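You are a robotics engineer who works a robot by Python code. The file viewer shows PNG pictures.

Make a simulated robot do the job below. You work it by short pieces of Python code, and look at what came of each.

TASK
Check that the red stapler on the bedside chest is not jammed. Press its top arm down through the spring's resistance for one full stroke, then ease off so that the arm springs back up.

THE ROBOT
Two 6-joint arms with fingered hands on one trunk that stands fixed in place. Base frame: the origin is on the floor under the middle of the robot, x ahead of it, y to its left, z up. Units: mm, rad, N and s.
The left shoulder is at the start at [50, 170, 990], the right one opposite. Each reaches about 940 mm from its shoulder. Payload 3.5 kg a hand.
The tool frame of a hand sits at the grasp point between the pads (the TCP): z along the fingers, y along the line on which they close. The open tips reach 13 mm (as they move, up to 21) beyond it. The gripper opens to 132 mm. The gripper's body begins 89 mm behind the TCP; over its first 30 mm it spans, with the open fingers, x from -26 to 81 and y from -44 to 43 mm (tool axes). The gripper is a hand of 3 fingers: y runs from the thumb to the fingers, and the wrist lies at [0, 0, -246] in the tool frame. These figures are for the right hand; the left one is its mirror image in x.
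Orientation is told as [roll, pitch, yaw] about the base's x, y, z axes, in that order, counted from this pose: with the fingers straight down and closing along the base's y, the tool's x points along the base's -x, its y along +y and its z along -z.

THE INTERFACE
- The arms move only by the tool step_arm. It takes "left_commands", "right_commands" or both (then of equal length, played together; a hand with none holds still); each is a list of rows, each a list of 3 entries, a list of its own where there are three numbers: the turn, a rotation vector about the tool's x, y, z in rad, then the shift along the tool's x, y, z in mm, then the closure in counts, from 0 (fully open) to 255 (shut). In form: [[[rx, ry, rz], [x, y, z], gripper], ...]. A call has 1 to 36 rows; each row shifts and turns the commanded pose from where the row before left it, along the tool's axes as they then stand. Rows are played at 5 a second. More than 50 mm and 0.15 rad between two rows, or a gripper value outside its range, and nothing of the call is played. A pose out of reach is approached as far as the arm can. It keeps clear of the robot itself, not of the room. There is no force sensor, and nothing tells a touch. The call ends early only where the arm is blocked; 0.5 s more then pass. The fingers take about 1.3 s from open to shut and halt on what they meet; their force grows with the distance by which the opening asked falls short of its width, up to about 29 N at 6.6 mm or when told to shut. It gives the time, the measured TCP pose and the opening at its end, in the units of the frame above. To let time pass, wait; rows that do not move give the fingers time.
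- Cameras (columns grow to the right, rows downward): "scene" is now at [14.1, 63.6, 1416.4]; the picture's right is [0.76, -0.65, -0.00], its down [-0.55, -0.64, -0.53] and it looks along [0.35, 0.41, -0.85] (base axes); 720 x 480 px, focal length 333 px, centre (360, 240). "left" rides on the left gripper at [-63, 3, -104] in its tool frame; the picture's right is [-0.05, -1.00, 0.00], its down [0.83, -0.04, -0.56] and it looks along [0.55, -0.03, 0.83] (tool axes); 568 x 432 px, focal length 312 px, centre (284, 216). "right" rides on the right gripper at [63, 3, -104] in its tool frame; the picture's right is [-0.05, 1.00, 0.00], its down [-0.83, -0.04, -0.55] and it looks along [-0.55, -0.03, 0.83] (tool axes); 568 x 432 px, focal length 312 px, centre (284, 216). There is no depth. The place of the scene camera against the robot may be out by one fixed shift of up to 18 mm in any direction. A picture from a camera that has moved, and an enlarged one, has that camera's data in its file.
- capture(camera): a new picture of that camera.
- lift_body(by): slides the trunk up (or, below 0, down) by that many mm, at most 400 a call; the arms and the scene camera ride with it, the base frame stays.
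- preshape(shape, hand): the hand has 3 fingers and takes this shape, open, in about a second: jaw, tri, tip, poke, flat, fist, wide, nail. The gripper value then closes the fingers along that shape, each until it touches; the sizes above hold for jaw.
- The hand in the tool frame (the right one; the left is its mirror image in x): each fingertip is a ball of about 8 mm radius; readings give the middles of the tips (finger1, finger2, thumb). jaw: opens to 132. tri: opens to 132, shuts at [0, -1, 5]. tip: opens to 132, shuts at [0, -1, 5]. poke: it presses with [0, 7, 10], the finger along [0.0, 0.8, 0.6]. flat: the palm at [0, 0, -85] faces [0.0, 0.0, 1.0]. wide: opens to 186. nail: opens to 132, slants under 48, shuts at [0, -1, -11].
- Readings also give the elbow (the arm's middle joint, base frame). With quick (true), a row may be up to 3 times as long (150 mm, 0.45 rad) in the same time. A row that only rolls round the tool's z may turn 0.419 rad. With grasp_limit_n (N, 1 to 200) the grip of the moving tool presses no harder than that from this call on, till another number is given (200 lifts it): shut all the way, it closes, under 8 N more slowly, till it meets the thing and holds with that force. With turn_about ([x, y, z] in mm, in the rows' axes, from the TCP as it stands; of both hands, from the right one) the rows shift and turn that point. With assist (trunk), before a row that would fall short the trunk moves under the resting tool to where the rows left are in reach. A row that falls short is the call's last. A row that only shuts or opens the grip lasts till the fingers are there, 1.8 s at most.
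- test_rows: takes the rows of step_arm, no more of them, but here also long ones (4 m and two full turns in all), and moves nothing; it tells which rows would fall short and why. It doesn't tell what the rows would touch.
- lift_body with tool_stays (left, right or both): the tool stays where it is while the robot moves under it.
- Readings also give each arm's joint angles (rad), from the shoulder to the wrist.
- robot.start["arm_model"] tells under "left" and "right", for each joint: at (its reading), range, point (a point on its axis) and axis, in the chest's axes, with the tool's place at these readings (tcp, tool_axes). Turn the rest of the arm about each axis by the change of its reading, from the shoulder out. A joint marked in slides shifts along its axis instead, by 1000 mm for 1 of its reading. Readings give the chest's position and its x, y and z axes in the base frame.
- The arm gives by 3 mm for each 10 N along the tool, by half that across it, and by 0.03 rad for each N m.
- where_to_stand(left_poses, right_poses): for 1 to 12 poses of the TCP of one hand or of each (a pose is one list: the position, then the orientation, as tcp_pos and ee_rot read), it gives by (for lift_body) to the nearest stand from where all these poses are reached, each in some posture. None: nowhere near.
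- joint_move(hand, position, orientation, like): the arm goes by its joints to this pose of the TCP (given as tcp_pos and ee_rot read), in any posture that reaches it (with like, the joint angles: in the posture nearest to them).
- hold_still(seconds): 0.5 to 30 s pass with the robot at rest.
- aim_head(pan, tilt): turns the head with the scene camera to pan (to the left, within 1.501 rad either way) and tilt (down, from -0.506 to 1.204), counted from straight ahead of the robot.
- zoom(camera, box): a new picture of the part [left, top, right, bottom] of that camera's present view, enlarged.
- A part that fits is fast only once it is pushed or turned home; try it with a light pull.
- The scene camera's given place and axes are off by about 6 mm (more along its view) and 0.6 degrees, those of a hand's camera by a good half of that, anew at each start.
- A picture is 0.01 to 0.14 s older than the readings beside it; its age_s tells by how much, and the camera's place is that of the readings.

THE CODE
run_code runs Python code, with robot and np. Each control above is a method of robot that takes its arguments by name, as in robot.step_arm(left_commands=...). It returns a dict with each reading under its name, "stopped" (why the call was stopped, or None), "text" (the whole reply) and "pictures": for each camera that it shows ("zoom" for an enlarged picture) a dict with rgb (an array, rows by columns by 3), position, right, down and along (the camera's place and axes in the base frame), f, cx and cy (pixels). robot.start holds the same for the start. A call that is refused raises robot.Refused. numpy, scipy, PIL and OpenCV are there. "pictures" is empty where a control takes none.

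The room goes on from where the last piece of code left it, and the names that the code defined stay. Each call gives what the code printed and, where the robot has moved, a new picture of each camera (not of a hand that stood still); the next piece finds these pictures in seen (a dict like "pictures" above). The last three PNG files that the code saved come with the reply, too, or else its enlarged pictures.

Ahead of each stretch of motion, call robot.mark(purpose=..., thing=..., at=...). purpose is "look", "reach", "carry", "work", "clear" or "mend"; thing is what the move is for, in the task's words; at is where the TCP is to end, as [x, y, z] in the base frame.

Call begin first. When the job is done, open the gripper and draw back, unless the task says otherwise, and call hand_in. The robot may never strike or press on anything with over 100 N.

Request:
begin()

```text
The code runs in /workdir/runs/start0.
clock: 0.0
left_tcp_pos: [371.1, 552.8, 816.8]
left_ee_rot: [0.002, 0.001, -0.001]
left_gripper_width: 131.8
left_shape: jaw
left_fingertips: [[-12.0, 73.7, 4.6], [12.3, 73.8, 5.1], [-0.2, -75.4, 4.2]]
left_joint angles: [0.871, 1.721, 0.0, 0.084, 0.0, -1.719, 0.7]
left_elbow: [304.2, 474.7, 1048.5]
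right_tcp_pos: [616.5, 62.8, 760.8]
right_ee_rot: [0.0, -0.001, 0.0]
right_gripper_width: 131.8
right_shape: jaw
right_fingertips: [[11.9, 74.5, 4.7], [-11.5, 74.1, 4.0], [0.1, -75.3, 4.6]]
right_joint angles: [-0.387, 1.602, 0.0, 0.192, 0.0, -1.602, -1.183]
right_elbow: [526.0, 23.1, 1004.0]
trunk travel left (down, up): [-475.0, 235.0]
chest position: [1.6, 1.3, 989.9]
chest axes: [[1.0, 0.0004, -0.0008], [-0.0004, 1.0, -0.0008], [0.0008, 0.0008, 1.0]]
head pan, tilt: [0.867, 1.005]
at 0 s; pictures: scene, right, left
```

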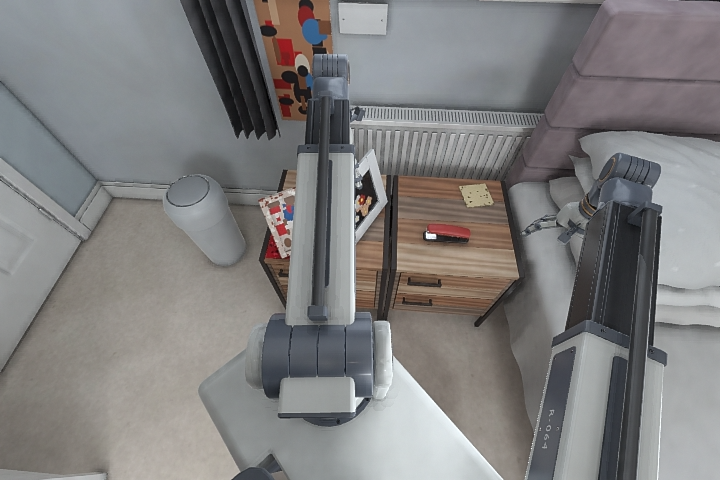

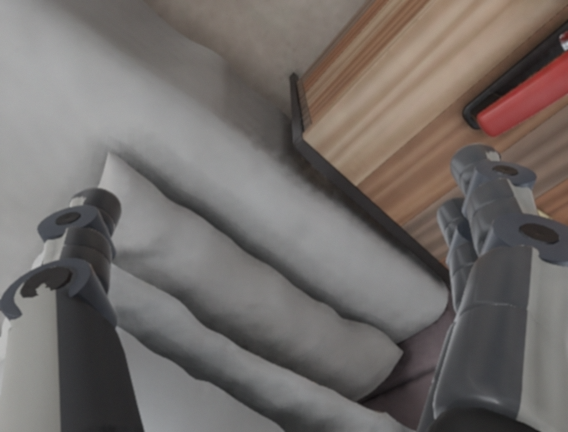

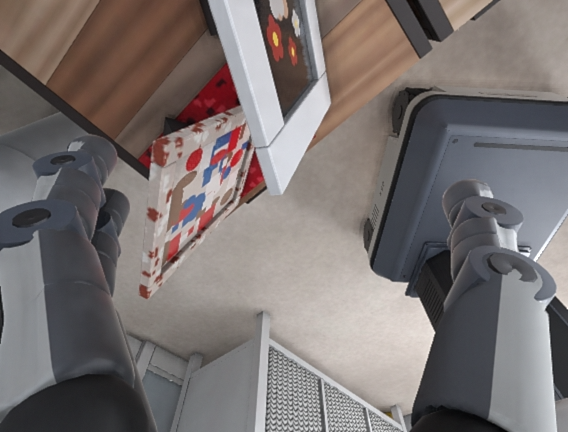

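```python
from PIL import Image
import json
S=robot.start
print(S.keys())
for k,p in S['pictures'].items():
    print(k,{a:(np.round(b,4).tolist() if a!='rgb' else b.shape) for a,b in p.items() if a!='age_s'})
z1=robot.zoom(camera='scene',box=[410,205,485,255])
z2=robot.zoom(camera='scene',box=[375,160,555,340])
z3=robot.zoom(camera='right',box=[428,10,568,150])
for z in (z1,z2,z3):
    p=z['pictures']['zoom']
    print({a:(np.round(b,4).tolist() if a!='rgb' else b.shape) for a,b in p.items()})
print(S['arm_model'])
```

```text
dict_keys(['stopped', 'text', 'clock', 'left_tcp_pos', 'left_ee_rot', 'left_gripper_width', 'left_shape', 'left_fingertips', 'left_joint angles', 'left_elbow', 'right_tcp_pos', 'right_ee_rot', 'right_gripper_width', 'right_shape', 'right_fingertips', 'right_joint angles', 'right_elbow', 'trunk travel left (down, up)', 'chest position', 'chest axes', 'head pan, tilt', 'pictures', 'arm_model'])
scene {'position': [14.1, 63.6, 1416.4], 'right': [0.763, -0.6464, -0.0001], 'down': [-0.5465, -0.6449, -0.5342], 'along': [0.3453, 0.4077, -0.8453], 'f': 333.1, 'cx': 360.0, 'cy': 240.0, 'rgb': (480, 720, 3)}
right {'position': [554.0, 65.4, 865.5], 'right': [0.0518, 0.9987, -0.0004], 'down': [0.8309, -0.0429, 0.5549], 'along': [0.5541, -0.029, -0.8319], 'f': 312.5, 'cx': 284.0, 'cy': 216.0, 'rgb': (432, 568, 3)}
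left {'position': [435.9, 557.2, 919.9], 'right': [0.0537, -0.9985, -0.0002], 'down': [-0.8307, -0.0448, 0.5549], 'along': [-0.5541, -0.0296, -0.8319], 'f': 312.5, 'cx': 284.0, 'cy': 216.0, 'rgb': (432, 568, 3)}
{'position': [14.1, 63.6, 1416.4], 'right': [0.763, -0.6464, -0.0001], 'down': [-0.5465, -0.6449, -0.5342], 'along': [0.3453, 0.4077, -0.8453], 'f': 3197.7, 'cx': -480.0, 'cy': 336.0, 'age_s': 0.071, 'rgb': (480, 720, 3)}
{'position': [14.1, 63.6, 1416.4], 'right': [0.763, -0.6464, -0.0001], 'down': [-0.5465, -0.6449, -0.5342], 'along': [0.3453, 0.4077, -0.8453], 'f': 888.3, 'cx': 80.0, 'cy': 213.3, 'age_s': 0.071, 'rgb': (480, 720, 3)}
{'position': [554.0, 65.4, 865.5], 'right': [0.0518, 0.9987, -0.0004], 'down': [0.8309, -0.0429, 0.5549], 'along': [0.5541, -0.029, -0.8319], 'f': 964.4, 'cx': -308.3, 'cy': 635.7, 'age_s': 0.093, 'rgb': (432, 568, 3)}
{'left': {'at': [0.87162, 1.72037, 0.0, 0.0836, 0.0, -1.7188, 0.69953], 'range': [[-1.8675, 1.8675], [0.66323, 2.40855], [0.0, 0.0], [0.0, 0.27925], [-2.86234, 2.86234], [-2.00713, 2.00713], [-3.00197, 3.00197]], 'point': [[49.3, 169.3, -129.1], [49.2, 169.2, 0.9], [240.1, 396.2, 45.9], [306.1, 474.7, 61.5], [306.1, 474.7, 61.5], [369.7, 550.3, 76.5], [369.8, 550.5, 11.5]], 'axis': [[-0.0008, -0.0008, 1.0], [0.7653, -0.6436, 0.0001], [0.0, 0.0, 0.0], [0.6363, 0.7567, 0.1501], [-0.6363, -0.7567, -0.1501], [0.7653, -0.6436, 0.0001], [-0.0018, -0.0019, 1.0]], 'slides': [False, False, False, True, False, False, False], 'tcp': [370.2, 550.8, -169.8], 'tool_axes': [[-1.0, -0.0003, -0.0018], [-0.0003, 1.0, 0.0019], [0.0018, 0.0019, -1.0]]}, 'right': {'at': [-0.38799, 1.60151, 0.0, 0.19181, 0.0, -1.60151, -1.18333], 'range': [[-1.8675, 1.8675], [0.66323, 2.40855], [0.0, 0.0], [0.0, 0.27925], [-2.86234, 2.86234], [-2.00713,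 2.00713], [-3.00197, 3.00197]], 'point': [[49.3, -170.7, -129.3], [49.2, -170.8, 0.7], [326.8, -57.4, 10.2], [522.8, 22.7, 16.9], [522.8, 22.7, 16.9], [615.3, 60.5, 20.1], [615.4, 60.6, -44.9]], 'axis': [[0.0008, 0.0008, -1.0], [0.3782, -0.9257, -0.0004], [0.0, 0.0, 0.0], [0.9252, 0.378, 0.0318], [0.9252, 0.378, 0.0318], [0.3782, -0.9257, -0.0003], [0.0008, 0.0007, -1.0]], 'slides': [False, False, False, True, False, False, False], 'tcp': [615.5, 60.7, -226.2], 'tool_axes': [[-1.0, -0.0004, -0.0008], [-0.0004, 1.0, 0.0007], [0.0008, 0.0007, -1.0]]}}
at 0 s; pictures: 002_zoom.png, 003_zoom.png, 004_zoom.png
```

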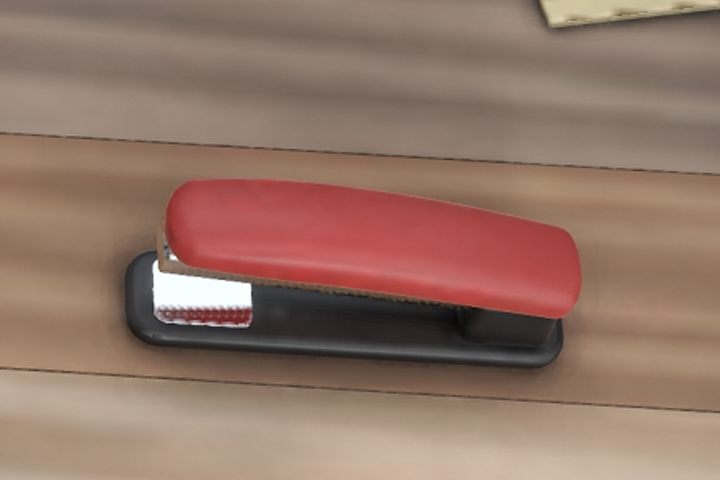

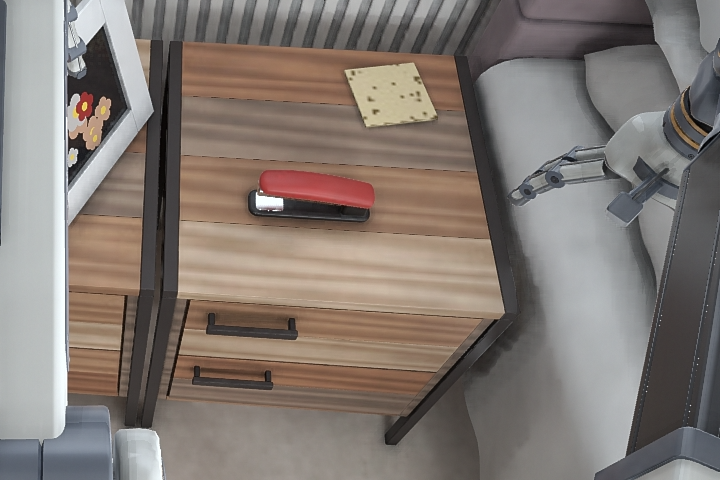

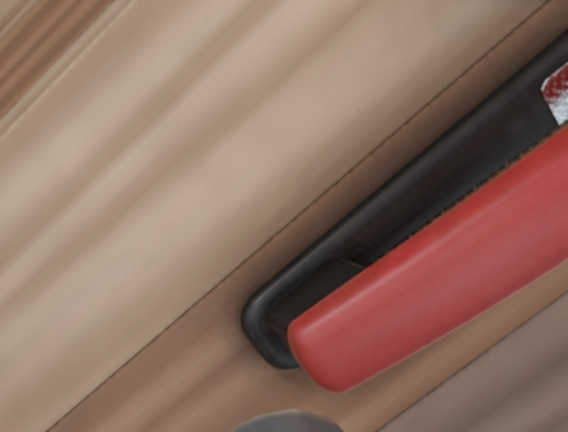

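```python
def ray(p,u,v):
    d=np.array(p['along'])+np.array(p['right'])*(u-p['cx'])/p['f']+np.array(p['down'])*(v-p['cy'])/p['f']
    return np.array(p['position'],float),d/np.linalg.norm(d)
def tri(*rs):
    A=np.zeros((3,3));b=np.zeros(3)
    for o,d in rs:
        M=np.eye(3)-np.outer(d,d);A+=M;b+=M@o
    x=np.linalg.solve(A,b)
    return np.round(x,1),[round(float(np.linalg.norm(np.cross(x-o,d))),1) for o,d in rs]
def onz(p,u,v,z):
    o,d=ray(p,u,v);return np.round(o+d*(z-o[2])/d[2],1)
def proj(p,X):
    r=np.array(X)-np.array(p['position'])
    w=r@np.array(p['along'])
    return np.array([p['cx']+p['f']*(r@np.array(p['right']))/w,p['cy']+p['f']*(r@np.array(p['down']))/w])
Z1,Z2,Z3=[z['pictures']['zoom'] for z in (z1,z2,z3)]
R0=S['pictures']['right']
z4=robot.zoom(camera='right',box=[270,60,410,200])
z5=robot.zoom(camera='scene',box=[470,240,545,290])
Z4=z4['pictures']['zoom'];Z5=z5['pictures']['zoom']
print(tri(ray(Z2,504,314),ray(R0,303,137)))
print('rear red',tri(ray(Z1,578,270),ray(Z3,310,360)))
print('anvil',tri(ray(Z1,251,327),ray(Z3,542,88)))
```

```text
(array([700.7,  87.3, 455.4]), [3.9, 3.9])
rear red (array([680. , 290.5, 505.9]), [1.2, 1.2])
anvil (array([595.1, 356.4, 480.3]), [3.0, 3.0])
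at 0 s; pictures: 005_zoom.png, 006_zoom.png
```

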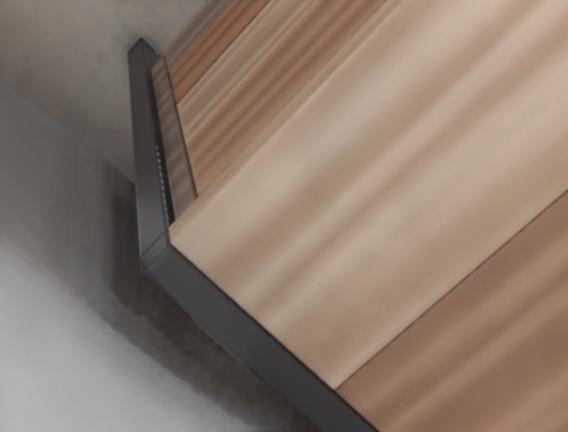

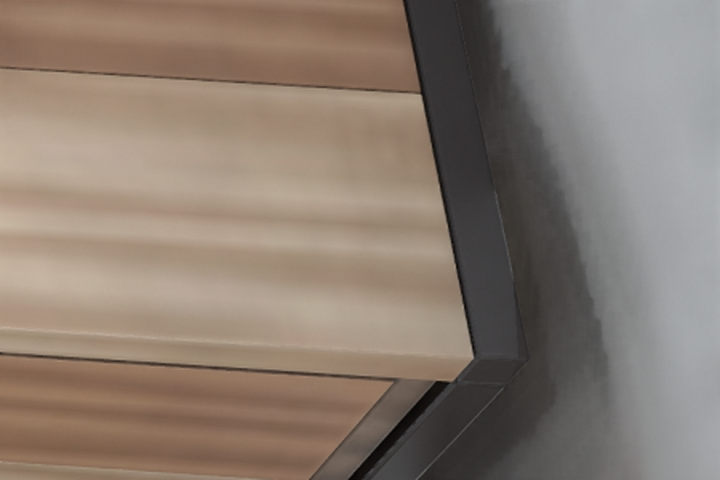

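```python
print('corner',tri(ray(Z5,472,359),ray(Z4,172,245)))
print('seam',tri(ray(Z5,421,94),ray(Z4,335,390)))
print('leg',tri(ray(Z2,392,444),ray(Z4,141,40)))
for z in (455,465,475):
    print(z,[onz(Z1,*q,z) for q in [(128,330),(150,345),(550,366),(563,345),(135,255)]], onz(Z3,243,320,z+8),onz(Z3,280,368,z+8))
print([onz(Z1,*q,525) for q in [(170,215),(200,215),(250,220)]])
print([onz(Z2,*q,465) for q in [(178,292),(504,314),(456,57),(183,42)]])
```

```text
corner (array([706.1,  88.2, 449.9]), [3.7, 3.7])
seam (array([791.9, 166.4, 433.8]), [0.1, 0.1])
leg (array([694.4,  82.6,  -4. ]), [0.0, 0.0])
455 [array([573.6, 389.3, 455. ]), array([575. , 379.8, 455. ]), array([676.6, 282.3, 455. ]), array([686.9, 285. , 455. ]), array([598.8, 410. , 455. ])] [677.8 286.1 463. ] [698.9 307.1 463. ]
465 [array([567.8, 385.9, 465. ]), array([569.2, 376.5, 465. ]), array([669.7, 280. , 465. ]), array([679.9, 282.7, 465. ]), array([592.7, 406.4, 465. ])] [674.7 280.6 473. ] [695.3 301.1 473. ]
475 [array([562. , 382.5, 475. ]), array([563.4, 373.2, 475. ]), array([662.8, 277.8, 475. ]), array([672.9, 280.4, 475. ]), array([586.7, 402.8, 475. ])] [671.6 275.2 483. ] [691.7 295.1 483. ]
[array([577. , 388.5, 525. ]), array([584.8, 381.9, 525. ]), array([596.1, 369.6, 525. ])]
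[array([420.2, 361.2, 465. ]), array([694.2,  91. , 465. ]), array([982.1, 377.1, 465. ]), array([705.1, 649.5, 465. ])]
at 0 s; pictures: none, as the robot has not moved
```

```python
z6=robot.zoom(camera='scene',box=[250,130,430,270])
Z6=z6['pictures']['zoom']
L0=S['pictures']['left']
Image.fromarray(L0['rgb']).resize((1136,864),Image.LANCZOS).save('l0.png')
Image.fromarray(Z6['rgb']).save('z6.png')
print(robot.where_to_stand(left_poses=[[595,385,620,0,0,0.785],[595,385,470,0,0,0.785]]))
```

```text
{'stopped': None, 'text': 'by: -200.0', 'by': -200.0, 'pictures': {}}
at 0 s; pictures: scene, l0.png, z6.png
```

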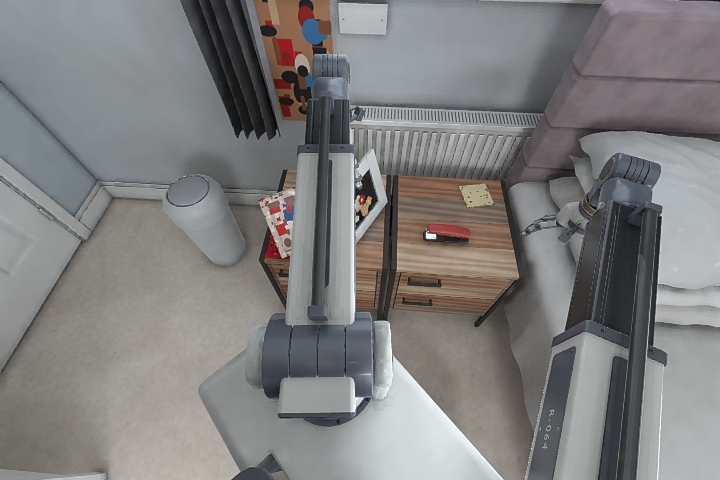

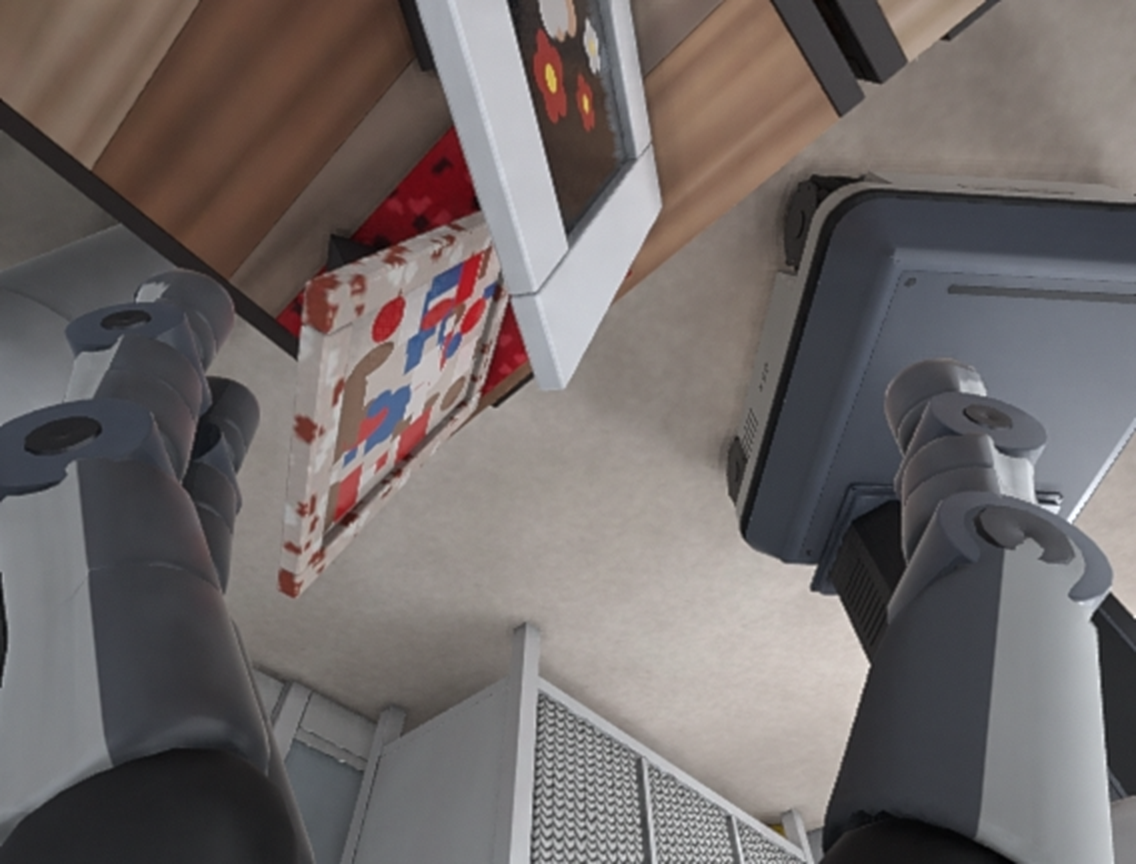

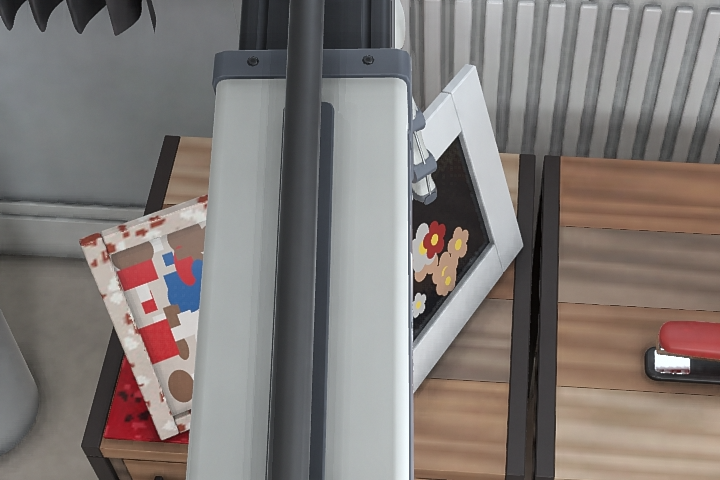

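```python
from scipy.spatial.transform import Rotation as Rot
print('bottom right',onz(Z6,523,245,450),'bottom left',onz(L0,331,103,450))
for z in (600,650,700,750):
    print(z,'top right',onz(Z6,470,65,z),'top left',onz(L0,279,194,z))
print('other frame top',tri(ray(Z6,82,241),ray(L0,145,297)))
R0m=np.diag([-1.,1,-1])
def Rof(rpy): return Rot.from_euler('xyz',rpy).as_matrix()@R0m
def rows_from(p0,Ra,poses):
    rows=[];p=np.array(p0,float);R=Ra
    for q,Rq,g in poses:
        q=np.array(q,float)
        rows.append([Rot.from_matrix(R.T@Rq).as_rotvec().tolist(),(R.T@(q-p)).tolist(),int(round(g))])
        p=q;R=Rq
    return rows
p0=np.array(S['left_tcp_pos']);Ra=Rof(S['left_ee_rot'])
Rg=Rof([0,0,0.785])
t=robot.test_rows(left_commands=rows_from(p0,Ra,[([595,385,720],Rg,255),([595,385,600],Rg,255),([595,385,520],Rg,255),([595,385,490],Rg,255),([595,385,460],Rg,255)]))
print(t['text'])
```

```text
bottom right [595.8 592.6 450. ] bottom left [324.1 482.8 450. ]
600 top right [623.9 718.  600. ] top left [253.5 553.4 600. ]
650 top right [586.5 677.9 650. ] top left [282. 554. 650.]
700 top right [549.2 637.8 700. ] top left [310.5 554.6 700. ]
750 top right [511.8 597.7 750. ] top left [339.1 555.2 750. ]
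other frame top (array([178.6, 688.5, 697.5]), [0.9, 0.9])
every row is in reach
left fingertips at the last pose, as now bent (base frame): [[552.0, 444.0, 457.0], [535.0, 427.0, 457.0], [649.0, 331.0, 459.0]]
at 0 s; pictures: scene
```

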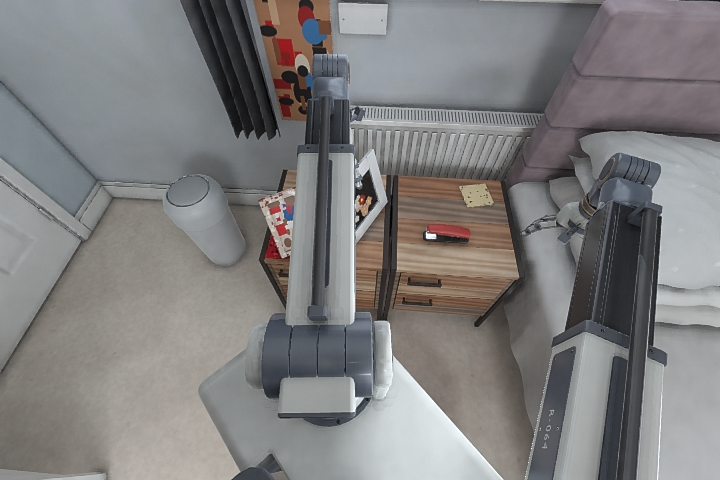

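```python
from scipy.spatial.transform import Slerp
def bez(P,t):
    P=[np.array(x,float) for x in P]
    while len(P)>1: P=[a*(1-t)+b*t for a,b in zip(P[:-1],P[1:])]
    return P[0]
goal=[598,386,595]
P=[p0,[480,440,825],[598,386,790],goal]
ts=np.linspace(0,1,400);pts=np.array([bez(P,t) for t in ts]);s=np.r_[0,np.cumsum(np.linalg.norm(np.diff(pts,axis=0),axis=1))]
N=15
sl=Slerp([0,1],Rot.from_matrix([Ra,Rg]))
poses=[]
for i in range(1,N+1):
    u=i/N;e=u*u*(3-2*u)
    t=np.interp(e*s[-1],s,ts)
    poses.append((bez(P,t),sl(min(1,e*1.1)).as_matrix(),min(255,255*i/10)))
rows=rows_from(p0,Ra,poses)
print(max(np.linalg.norm(r[1]) for r in rows),max(np.linalg.norm(r[0]) for r in rows))
print(robot.test_rows(left_commands=rows)['text'])
robot.mark(purpose='reach',thing='red stapler',at=goal)
r=robot.step_arm(left_commands=rows)
print(r['text'])
```

```text
41.83968112643728 0.08633235212766989
every row is in reach
left fingertips at the last pose, as now bent (base frame): [[554.0, 446.0, 592.0], [537.0, 429.0, 592.0], [651.0, 332.0, 593.0]]
clock: 4.2
left_tcp_pos: [598.2, 387.0, 597.0]
left_ee_rot: [-0.001, 0.001, 0.786]
left_gripper_width: 0.1
left_shape: jaw
left_fingertips: [[-12.2, 0.2, 3.4], [11.7, -1.0, 3.1], [0.2, -2.0, 1.6]]
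left_joint angles: [0.374, 1.33, 0.0, 0.185, 0.002, -1.328, 1.981]
left_elbow: [510.9, 349.1, 869.2]
right_tcp_pos: [616.6, 62.5, 760.4]
right_ee_rot: [-0.002, 0.001, 0.0]
right_gripper_width: 131.8
right_shape: jaw
right_fingertips: [[11.9, 74.5, 4.7], [-11.5, 74.1, 4.0], [0.1, -75.3, 4.6]]
right_joint angles: [-0.387, 1.6, 0.0, 0.192, 0.0, -1.602, -1.183]
right_elbow: [526.0, 23.1, 1004.0]
left joints allow a turn about the tool's z of: [4.887, -0.873]
trunk travel left (down, up): [-475.0, 235.0]
chest position: [1.8, 1.1, 989.9]
chest axes: [[1.0, 0.0, -0.001], [0.0, 1.0, -0.0006], [0.001, 0.0006, 1.0]]
head pan, tilt: [0.867, 1.005]
at 4 s; pictures: scene, left
```

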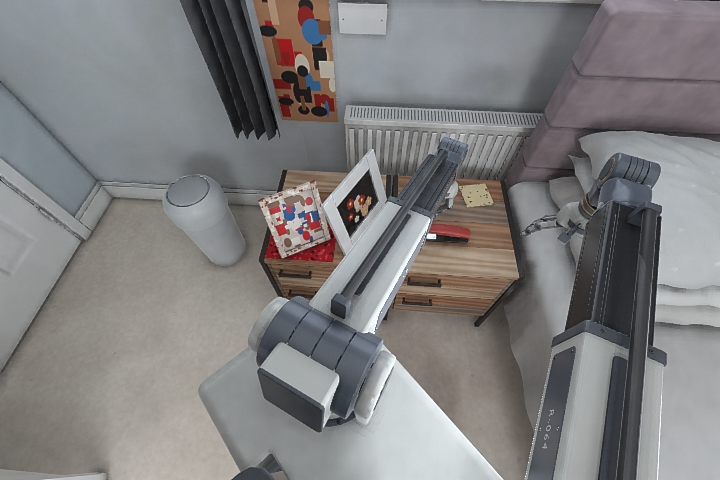

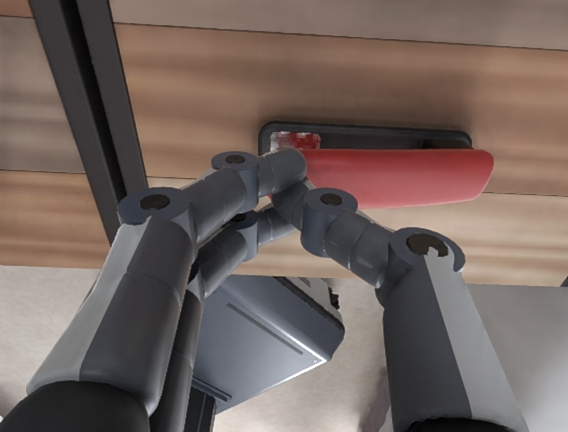

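```python
L1=seen['left']
print({a:(np.round(b,4).tolist() if a!='rgb' else b.shape) for a,b in L1.items()})
za=robot.zoom(camera='left',box=[245,100,375,200]);ZA=za['pictures']['zoom']
zb=robot.zoom(camera='left',box=[385,110,515,210]);ZB=zb['pictures']['zoom']
zc=robot.zoom(camera='right',box=[448,10,568,150]);ZC=zc['pictures']['zoom']
for p in (ZA,ZB,ZC): print({a:(np.round(b,4).tolist() if a!='rgb' else b.shape) for a,b in p.items()})
```

```text
{'position': [641.4, 433.3, 701.4], 'right': [0.7423, -0.6702, 0.0018], 'down': [-0.5582, -0.6168, 0.5549], 'along': [-0.3708, -0.4129, -0.8319], 'f': 312.5, 'cx': 284.0, 'cy': 216.0, 'age_s': 0.071, 'rgb': (432, 568, 3)}
{'position': [641.4, 433.3, 701.4], 'right': [0.7423, -0.6702, 0.0018], 'down': [-0.5582, -0.6168, 0.5549], 'along': [-0.3708, -0.4129, -0.8319], 'f': 1350.1, 'cx': 171.7, 'cy': 501.1, 'age_s': 0.071, 'rgb': (432, 568, 3)}
{'position': [641.4, 433.3, 701.4], 'right': [0.7423, -0.6702, 0.0018], 'down': [-0.5582, -0.6168, 0.5549], 'along': [-0.3708, -0.4129, -0.8319], 'f': 1350.1, 'cx': -433.1, 'cy': 457.9, 'age_s': 0.071, 'rgb': (432, 568, 3)}
{'position': [554.2, 65.1, 865.2], 'right': [0.0517, 0.9987, -0.001], 'down': [0.8314, -0.0425, 0.5541], 'along': [0.5533, -0.0295, -0.8325], 'f': 964.4, 'cx': -308.3, 'cy': 635.7, 'age_s': 0.086, 'rgb': (432, 568, 3)}
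at 4 s; pictures: 015_zoom.png, 016_zoom.png, 017_zoom.png
```

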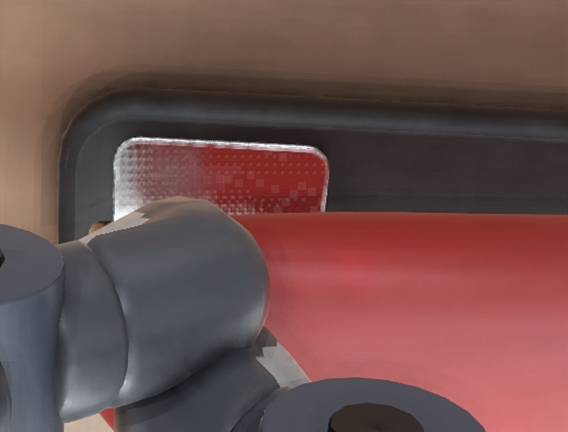

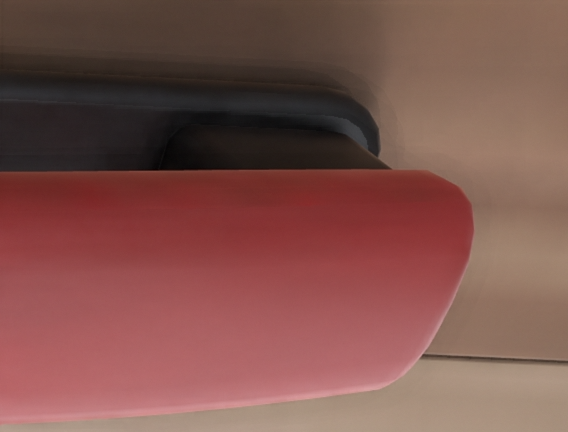

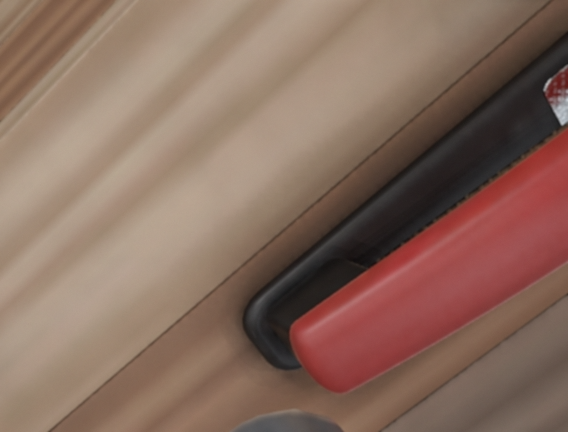

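```python
ax=np.array([-0.7071,0.7071,0]);lat=np.array([0.7071,0.7071,0]);O=np.array([598,387,0.])
def st(X): X=np.array(X)-O;return np.round([X@ax,X@lat,X[2]],1)
print('seam2 left end',tri(ray(L1,114,22),ray(Z2,182,155)))
for z in (440,450,460,470,480):
    print(z)
    print(' seam1 L',st(onz(ZB,425,355,z)),st(onz(ZB,568,361,z)),' R',st(onz(Z3,48,431,z)),st(onz(Z3,548,0,z)),' S',st(onz(Z1,0,369,z)),st(onz(Z1,720,411,z)))
    print(' seam2 L',st(onz(L1,114,22,z)),st(onz(L1,568,50,z)),' R',st(onz(Z3,382,431,z)),st(onz(Z3,568,292,z)),' S',st(onz(Z1,0,133,z)),st(onz(Z1,720,174,z)))
Image.fromarray(L1['rgb']).resize((1136,864),Image.LANCZOS).save('l1.png')
```

```text
seam2 left end (array([558.7, 498.9, 475. ]), [1.2, 1.2])
440
 seam1 L [-196.   -73.8  440. ] [-228.5  -73.8  440. ]  R [-211.4  -22.2  440. ] [ 13.1 -22.8 440. ]  S [ 62.4 -26.3 440. ] [-193.1  -22.8  440. ]
 seam2 L [121.8  48.8 440. ] [-210.6   48.   440. ]  R [-107.5   93.   440. ] [-24.3  91.6 440. ]  S [ 62.6  78.4 440. ] [-205.2   81.6  440. ]
450
 seam1 L [-188.4  -68.6  450. ] [-219.6  -68.4  450. ]  R [-211.1  -27.8  450. ] [  8.1 -28.4 450. ]  S [ 63.6 -32.6 450. ] [-189.2  -29.1  450. ]
 seam2 L [117.2  49.3 450. ] [-202.5   48.5  450. ]  R [-109.6   84.7  450. ] [-28.4  83.4 450. ]  S [ 63.9  71.1 450. ] [-201.2   74.2  450. ]
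460
 seam1 L [-180.9  -63.4  460. ] [-210.8  -63.3  460. ]  R [-210.7  -33.4  460. ] [  3.3 -33.9 460. ]  S [ 64.8 -39.  460. ] [-185.4  -35.5  460. ]
 seam2 L [112.6  49.9 460. ] [-194.4   49.1  460. ]  R [-111.8   76.4  460. ] [-32.4  75.2 460. ]  S [ 65.1  63.6 460. ] [-197.2   66.8  460. ]
470
 seam1 L [-173.2  -58.1  470. ] [-201.9  -58.   470. ]  R [-210.4  -38.8  470. ] [ -1.7 -39.5 470. ]  S [ 66.1 -45.2 470. ] [-181.5  -41.8  470. ]
 seam2 L [108.   50.5 470. ] [-186.3   49.8  470. ]  R [-113.8   68.2  470. ] [-36.4  67.  470. ]  S [ 66.3  56.3 470. ] [-193.3   59.5  470. ]
480
 seam1 L [-165.7  -52.8  480. ] [-193.2  -52.7  480. ]  R [-210.   -44.4  480. ] [ -6.6 -45.  480. ]  S [ 67.3 -51.5 480. ] [-177.7  -48.2  480. ]
 seam2 L [103.4  51.  480. ] [-178.    50.3  480. ]  R [-115.9   59.9  480. ] [-40.5  58.8 480. ]  S [ 67.6  48.9 480. ] [-189.2   52.   480. ]
at 4 s; pictures: l1.png
```

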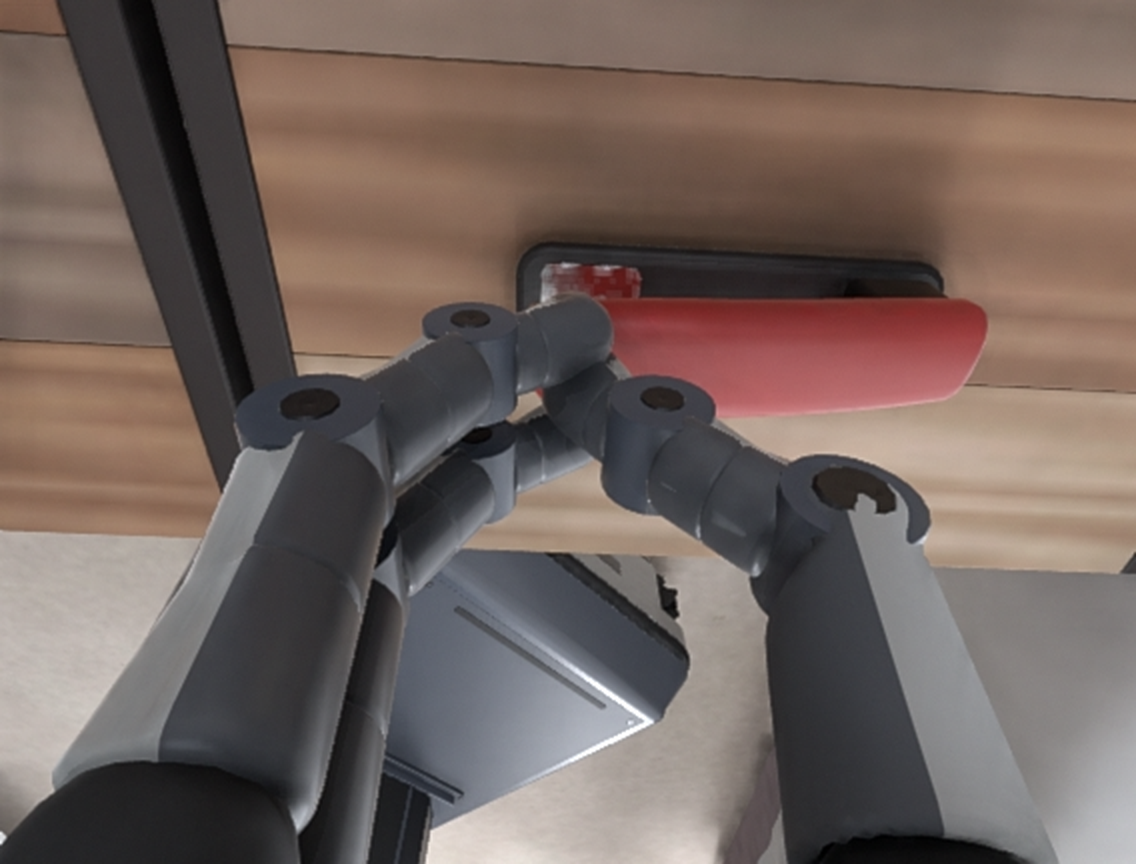

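```python
for z in (486,492,497):
    print(z,'base far edge L',[st(onz(ZA,*q,z)).tolist() for q in [(140,88),(560,108),(60,170)]],[st(onz(ZB,*q,z)).tolist() for q in [(0,70),(320,88),(380,145)]])
    print('   base near R',[st(onz(Z3,*q,z)).tolist() for q in [(255,294),(560,38),(250,338)]],' S',[st(onz(Z1,*q,z)).tolist() for q in [(150,345),(540,367),(125,290),(563,340)]])
    print('   anvil L',[st(onz(ZA,*q,z)).tolist() for q in [(115,138),(328,147)]],' S',[st(onz(Z1,*q,z)).tolist() for q in [(156,322),(251,327)]],' R',st(onz(Z3,541,87,z)))
for z in (520,530,540,550,560):
    print(z,'red L far',[st(onz(L1,*q,z)).tolist() for q in [(305,149),(400,149),(480,149)]],'near',[st(onz(L1,*q,z)).tolist() for q in [(270,197),(365,207),(420,205),(475,199)]])
    print('   red S near',[st(onz(Z1,*q,z)).tolist() for q in [(190,266),(370,293),(560,318)]],'far',[st(onz(Z1,*q,z)).tolist() for q in [(166,220),(200,180),(300,183),(430,201),(560,228)]])
    print('   red R near',[st(onz(Z3,*q,z)).tolist() for q in [(292,320),(568,125)]],'far',[st(onz(Z3,*q,z)).tolist() for q in [(345,390),(568,262)]])
```

```text
486 base far edge L [[3.5, -1.3, 486.0], [-64.1, -1.1, 486.0], [16.1, -15.5, 486.0]] [[-71.5, -1.6, 486.0], [-124.1, -1.9, 486.0], [-137.5, -10.8, 486.0]]
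   base near R [[-123.4, -34.3, 486.0], [-11.2, -34.3, 486.0], [-133.5, -20.5, 486.0]]  S [[16.8, -41.4, 486.0], [-116.0, -39.2, 486.0], [24.9, -19.4, 486.0], [-124.9, -27.6, 486.0]]
   anvil L [[7.2, -9.6, 486.0], [-27.6, -9.4, 486.0]]  S [[14.5, -31.7, 486.0], [-18.1, -31.1, 486.0]]  R [-21.5 -24.3 486. ]
492 base far edge L [[3.4, 0.4, 492.0], [-62.3, 0.6, 492.0], [15.7, -13.3, 492.0]] [[-69.5, 0.2, 492.0], [-120.6, -0.1, 492.0], [-133.6, -8.8, 492.0]]
   base near R [[-124.5, -37.8, 492.0], [-14.1, -37.9, 492.0], [-134.5, -24.3, 492.0]]  S [[17.8, -45.3, 492.0], [-114.1, -43.1, 492.0], [25.9, -23.3, 492.0], [-122.9, -31.5, 492.0]]
   anvil L [[7.0, -7.6, 492.0], [-26.7, -7.4, 492.0]]  S [[15.6, -35.6, 492.0], [-16.8, -35.1, 492.0]]  R [-24.2 -28.  492. ]
497 base far edge L [[3.4, 2.0, 497.0], [-60.7, 2.2, 497.0], [15.4, -11.5, 497.0]] [[-67.7, 1.7, 497.0], [-117.7, 1.4, 497.0], [-130.4, -7.1, 497.0]]
   base near R [[-125.5, -40.8, 497.0], [-16.6, -40.8, 497.0], [-135.3, -27.4, 497.0]]  S [[18.7, -48.4, 497.0], [-112.4, -46.4, 497.0], [26.7, -26.7, 497.0], [-121.2, -34.8, 497.0]]
   anvil L [[6.9, -5.9, 497.0], [-26.1, -5.7, 497.0]]  S [[16.5, -39.0, 497.0], [-15.8, -38.3, 497.0]]  R [-26.6 -31.1 497. ]
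520 red L far [[-14.7, -7.6, 520.0], [-72.8, -4.7, 520.0], [-121.6, -2.3, 520.0]] near [[5.7, -42.6, 520.0], [-59.5, -47.2, 520.0], [-96.7, -43.8, 520.0], [-132.4, -37.2, 520.0]]
   red S near [[8.7, -30.6, 520.0], [-51.0, -36.6, 520.0], [-113.3, -41.4, 520.0]] far [[16.3, -12.4, 520.0], [4.3, 5.2, 520.0], [-29.8, 6.7, 520.0], [-73.5, 2.8, 520.0], [-116.6, -4.7, 520.0]]
   red R near [[-125.8, -36.6, 520.0], [-35.7, -28.1, 520.0]] far [[-125.8, 1.5, 520.0], [-52.6, 15.4, 520.0]]
530 red L far [[-13.8, -3.7, 530.0], [-68.6, -1.0, 530.0], [-114.8, 1.3, 530.0]] near [[5.5, -36.8, 530.0], [-56.1, -41.2, 530.0], [-91.2, -37.9, 530.0], [-124.9, -31.7, 530.0]]
   red S near [[10.7, -37.4, 530.0], [-48.3, -43.3, 530.0], [-110.0, -48.1, 530.0]] far [[18.2, -19.4, 530.0], [6.3, -2.1, 530.0], [-27.4, -0.5, 530.0], [-70.6, -4.3, 530.0], [-113.3, -11.9, 530.0]]
   red R near [[-127.8, -43.0, 530.0], [-40.4, -34.7, 530.0]] far [[-127.8, -6.1, 530.0], [-56.8, 7.4, 530.0]]
540 red L far [[-12.9, 0.1, 540.0], [-64.4, 2.8, 540.0], [-107.9, 4.9, 540.0]] near [[5.3, -30.9, 540.0], [-52.7, -35.0, 540.0], [-85.8, -32.0, 540.0], [-117.5, -26.2, 540.0]]
   red S near [[12.7, -44.2, 540.0], [-45.7, -50.1, 540.0], [-106.8, -54.7, 540.0]] far [[20.1, -26.4, 540.0], [8.3, -9.3, 540.0], [-25.0, -7.7, 540.0], [-67.8, -11.5, 540.0], [-109.9, -19.0, 540.0]]
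   red R near [[-129.9, -49.4, 540.0], [-45.0, -41.4, 540.0]] far [[-129.8, -13.6, 540.0], [-61.0, -0.4, 540.0]]
550 red L far [[-12.0, 4.1, 550.0], [-60.4, 6.5, 550.0], [-101.1, 8.6, 550.0]] near [[5.1, -25.0, 550.0], [-49.3, -28.9, 550.0], [-80.3, -26.0, 550.0], [-110.1, -20.6, 550.0]]
   red S near [[14.6, -51.1, 550.0], [-43.1, -56.8, 550.0], [-103.4, -61.4, 550.0]] far [[21.9, -33.5, 550.0], [10.3, -16.4, 550.0], [-22.6, -14.9, 550.0], [-64.9, -18.7, 550.0], [-106.6, -26.1, 550.0]]
   red R near [[-131.9, -55.9, 550.0], [-49.7, -48.0, 550.0]] far [[-131.9, -21.1, 550.0], [-65.1, -8.3, 550.0]]
560 red L far [[-11.0, 8.1, 560.0], [-56.2, 10.3, 560.0], [-94.3, 12.2, 560.0]] near [[4.9, -19.2, 560.0], [-45.9, -22.8, 560.0], [-74.9, -20.2, 560.0], [-102.7, -15.1, 560.0]]
   red S near [[16.5, -57.8, 560.0], [-40.4, -63.5, 560.0], [-100.1, -68.1, 560.0]] far [[23.8, -40.5, 560.0], [12.4, -23.7, 560.0], [-20.2, -22.2, 560.0], [-62.0, -26.0, 560.0], [-103.2, -33.2, 560.0]]
   red R near [[-134.0, -62.3, 560.0], [-54.3, -54.7, 560.0]] far [[-134.0, -28.6, 560.0], [-69.2, -16.3, 560.0]]
at 4 s; pictures: none, as the robot has not moved
```

```python
from PIL import ImageDraw
def tips(r):
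    R=Rof(r['left_ee_rot']);return [np.array(r['left_tcp_pos'])+R@np.array(t) for t in r['left_fingertips']]
zd=robot.zoom(camera='left',box=[230,130,360,230]);ZD=zd['pictures']['zoom']
im=Image.fromarray(ZD['rgb']);d=ImageDraw.Draw(im)
for t in tips(r):
    u,v=proj(ZD,t);rad=8*ZD['f']/((t-np.array(ZD['position']))@np.array(ZD['along']))
    d.ellipse([u-rad,v-rad,u+rad,v+rad],outline=(0,255,0));print(u,v,rad)
im.save('tips.png')
```

```text
227.20220364850977 173.72052368165268 91.48560846005952
228.07120608736844 400.26196775989297 82.40505513933132
244.82216986743126 307.0305489366112 87.46575874296241
at 4 s; pictures: tips.png
```

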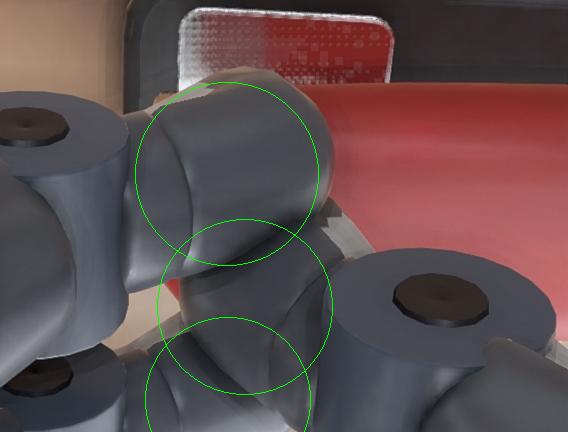

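```python
def Pt(s,l,z): return O+ax*s+lat*l+np.array([0,0,z])
cmd=np.array(goal,float)
def go(targets,g=255):
    global cmd
    rows=rows_from(cmd,Rg,[(q,Rg,g) for q in targets])
    r=robot.step_arm(left_commands=rows)
    cmd=np.array(targets[-1],float)
    print('stopped',r['stopped'],'cmd',st(cmd),'meas',st(r['left_tcp_pos']),'rot',r['left_ee_rot'],'tips',r['left_fingertips'],'chest',r['chest position'],'t',r['clock'])
    return r
T=Pt(-12,-18.5,569)
robot.mark(purpose='reach',thing='red stapler top arm',at=T.tolist())
c0=cmd.copy()
r=go([bez([c0,[T[0],T[1],590],T],t) for t in (0.2,0.5,0.8,1.0)])
ze=robot.zoom(camera='right',box=[448,10,568,150])
zf=robot.zoom(camera='scene',box=[410,205,485,255])
```

```text
stopped None cmd [-12.  -18.5 569. ] meas [-14.3 -19.4 571.4] rot [-0.001, 0.001, 0.786] tips [[-12.1, -0.8, 3.6], [12.6, -1.6, 2.9], [0.2, -2.0, 1.6]] chest [1.9, 1.1, 989.9] t 5.3
at 5 s; pictures: scene, left, 020_zoom.png, 021_zoom.png
```

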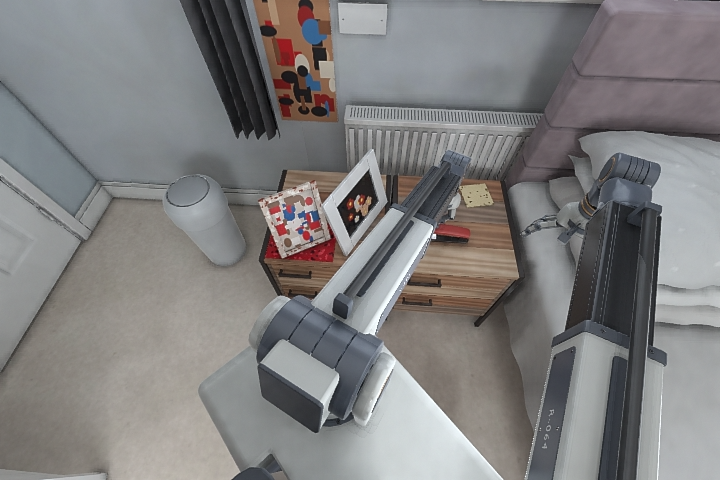

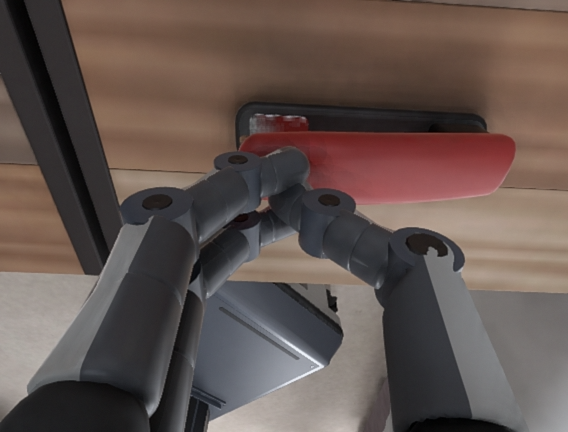

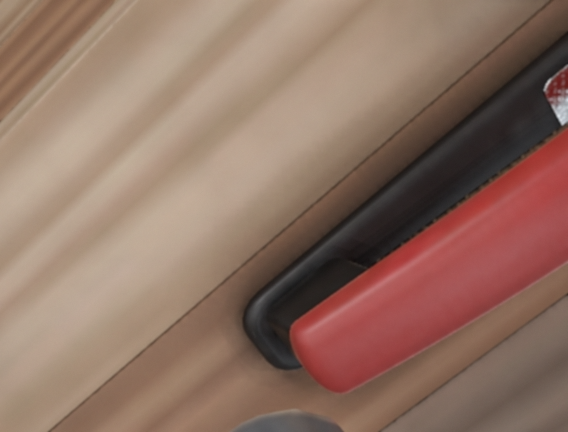

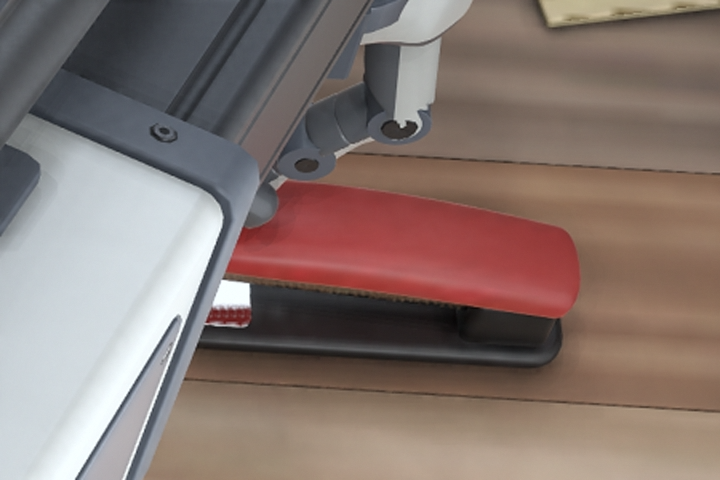

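```python
L2=seen['left']
zg=robot.zoom(camera='left',box=[220,90,350,190]);ZG=zg['pictures']['zoom']
zh=robot.zoom(camera='left',box=[400,100,540,206]);ZH=zh['pictures']['zoom']
print(st(L2['position']))
for z in (486,492): print(z,'seams',st(onz(L2,568,190,z)),st(onz(L2,568,13,z)))
for z in (525,530,535,540,545,550):
    print(z,'far',[st(onz(L2,*q,z)).tolist() for q in [(290,131),(400,132),(505,134)]],'near',[st(onz(L2,*q,z)).tolist() for q in [(365,204),(420,202),(495,194)]])
```

```text
[-10.3  43.8 675.6]
486 seams [-212.7  -51.3  486. ] [-155.3   48.6  486. ]
492 seams [-206.3  -48.3  492. ] [-150.7   48.6  492. ]
525 far [[-16.1, -6.6, 525.0], [-70.2, -4.3, 525.0], [-122.3, -2.7, 525.0]] near [[-61.2, -46.5, 525.0], [-91.9, -43.6, 525.0], [-131.9, -36.3, 525.0]]
530 far [[-16.0, -4.9, 530.0], [-68.2, -2.8, 530.0], [-118.7, -1.1, 530.0]] near [[-59.5, -43.5, 530.0], [-89.2, -40.7, 530.0], [-127.9, -33.6, 530.0]]
535 far [[-15.8, -3.3, 535.0], [-66.3, -1.2, 535.0], [-114.8, 0.4, 535.0]] near [[-57.8, -40.4, 535.0], [-86.5, -37.7, 535.0], [-123.9, -31.0, 535.0]]
540 far [[-15.6, -1.7, 540.0], [-64.2, 0.4, 540.0], [-111.2, 2.0, 540.0]] near [[-56.1, -37.4, 540.0], [-83.8, -34.9, 540.0], [-119.9, -28.4, 540.0]]
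545 far [[-15.3, 0.1, 545.0], [-62.3, 2.1, 545.0], [-107.4, 3.5, 545.0]] near [[-54.4, -34.4, 545.0], [-81.0, -32.0, 545.0], [-115.8, -25.7, 545.0]]
550 far [[-15.1, 1.7, 550.0], [-60.2, 3.7, 550.0], [-103.7, 5.0, 550.0]] near [[-52.7, -31.5, 550.0], [-78.3, -29.0, 550.0], [-111.8, -23.0, 550.0]]
at 5 s; pictures: 023_zoom.png, 024_zoom.png
```

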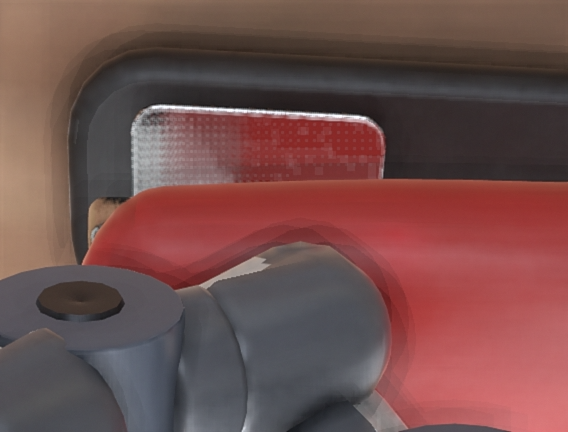

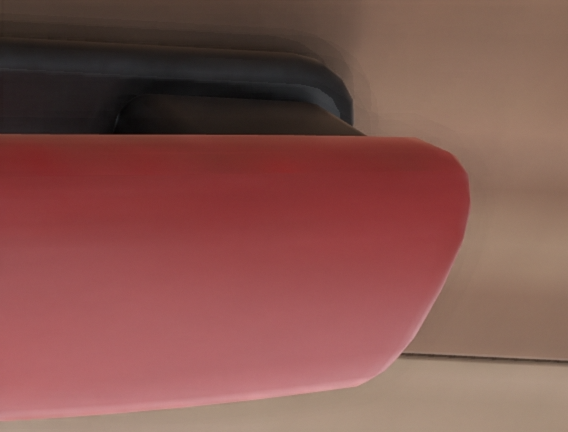

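```python
robot.mark(purpose='work',thing='red stapler top arm',at=Pt(-10,-18.5,530).tolist())
r=go([Pt(-12+1.5*k/6,-18.5,569-4*k) for k in range(1,7)])
ze=robot.zoom(camera='right',box=[448,10,568,150])
zf=robot.zoom(camera='scene',box=[410,205,485,255])
```

```text
stopped None cmd [-10.5 -18.5 545. ] meas [-10.7 -19.2 548.1] rot [-0.001, 0.001, 0.786] tips [[-12.1, -0.8, 3.6], [12.6, -1.6, 2.9], [0.2, -2.0, 1.6]] chest [1.6, 1.0, 989.9] t 6.7
at 7 s; pictures: scene, left, 026_zoom.png, 027_zoom.png
```

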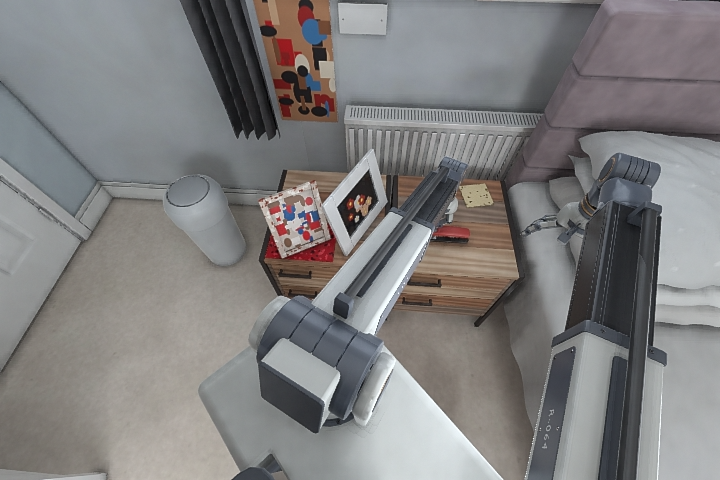

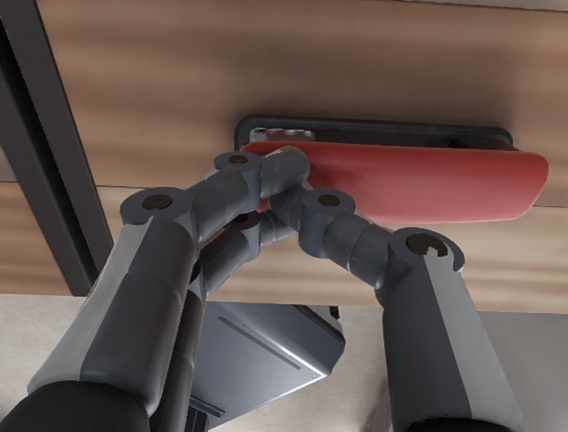

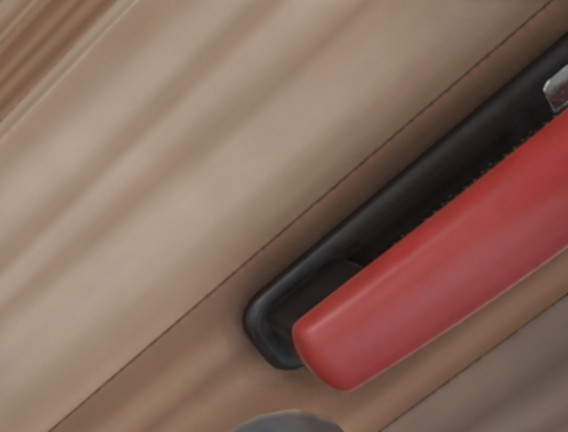

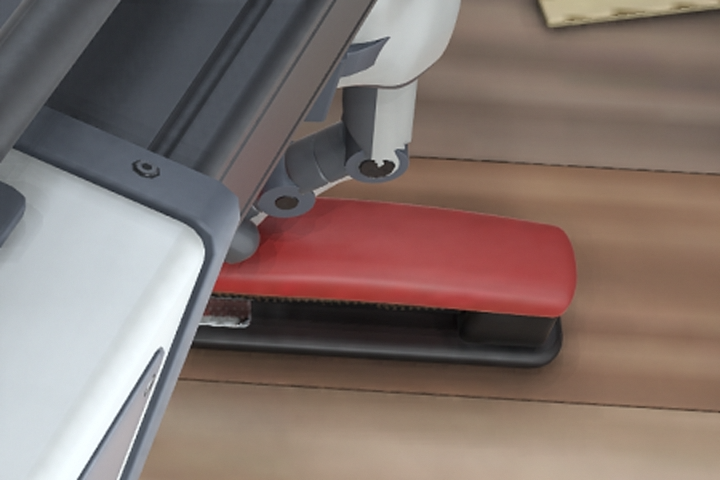

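```python
r=go([Pt(-10.5+0.5*k/4,-18.5,545-4*k) for k in range(1,5)])
ze=robot.zoom(camera='right',box=[448,10,568,150])
zf=robot.zoom(camera='scene',box=[410,205,485,255])
```

```text
stopped None cmd [-10.  -18.5 529. ] meas [ -9.3 -19.4 543.5] rot [-0.004, -0.002, 0.785] tips [[-12.0, -2.7, 2.2], [12.2, -2.7, 2.4], [-0.4, -1.0, -0.2]] chest [-0.8, -0.9, 988.8] t 8.0
at 8 s; pictures: scene, left, 030_zoom.png, 031_zoom.png
```

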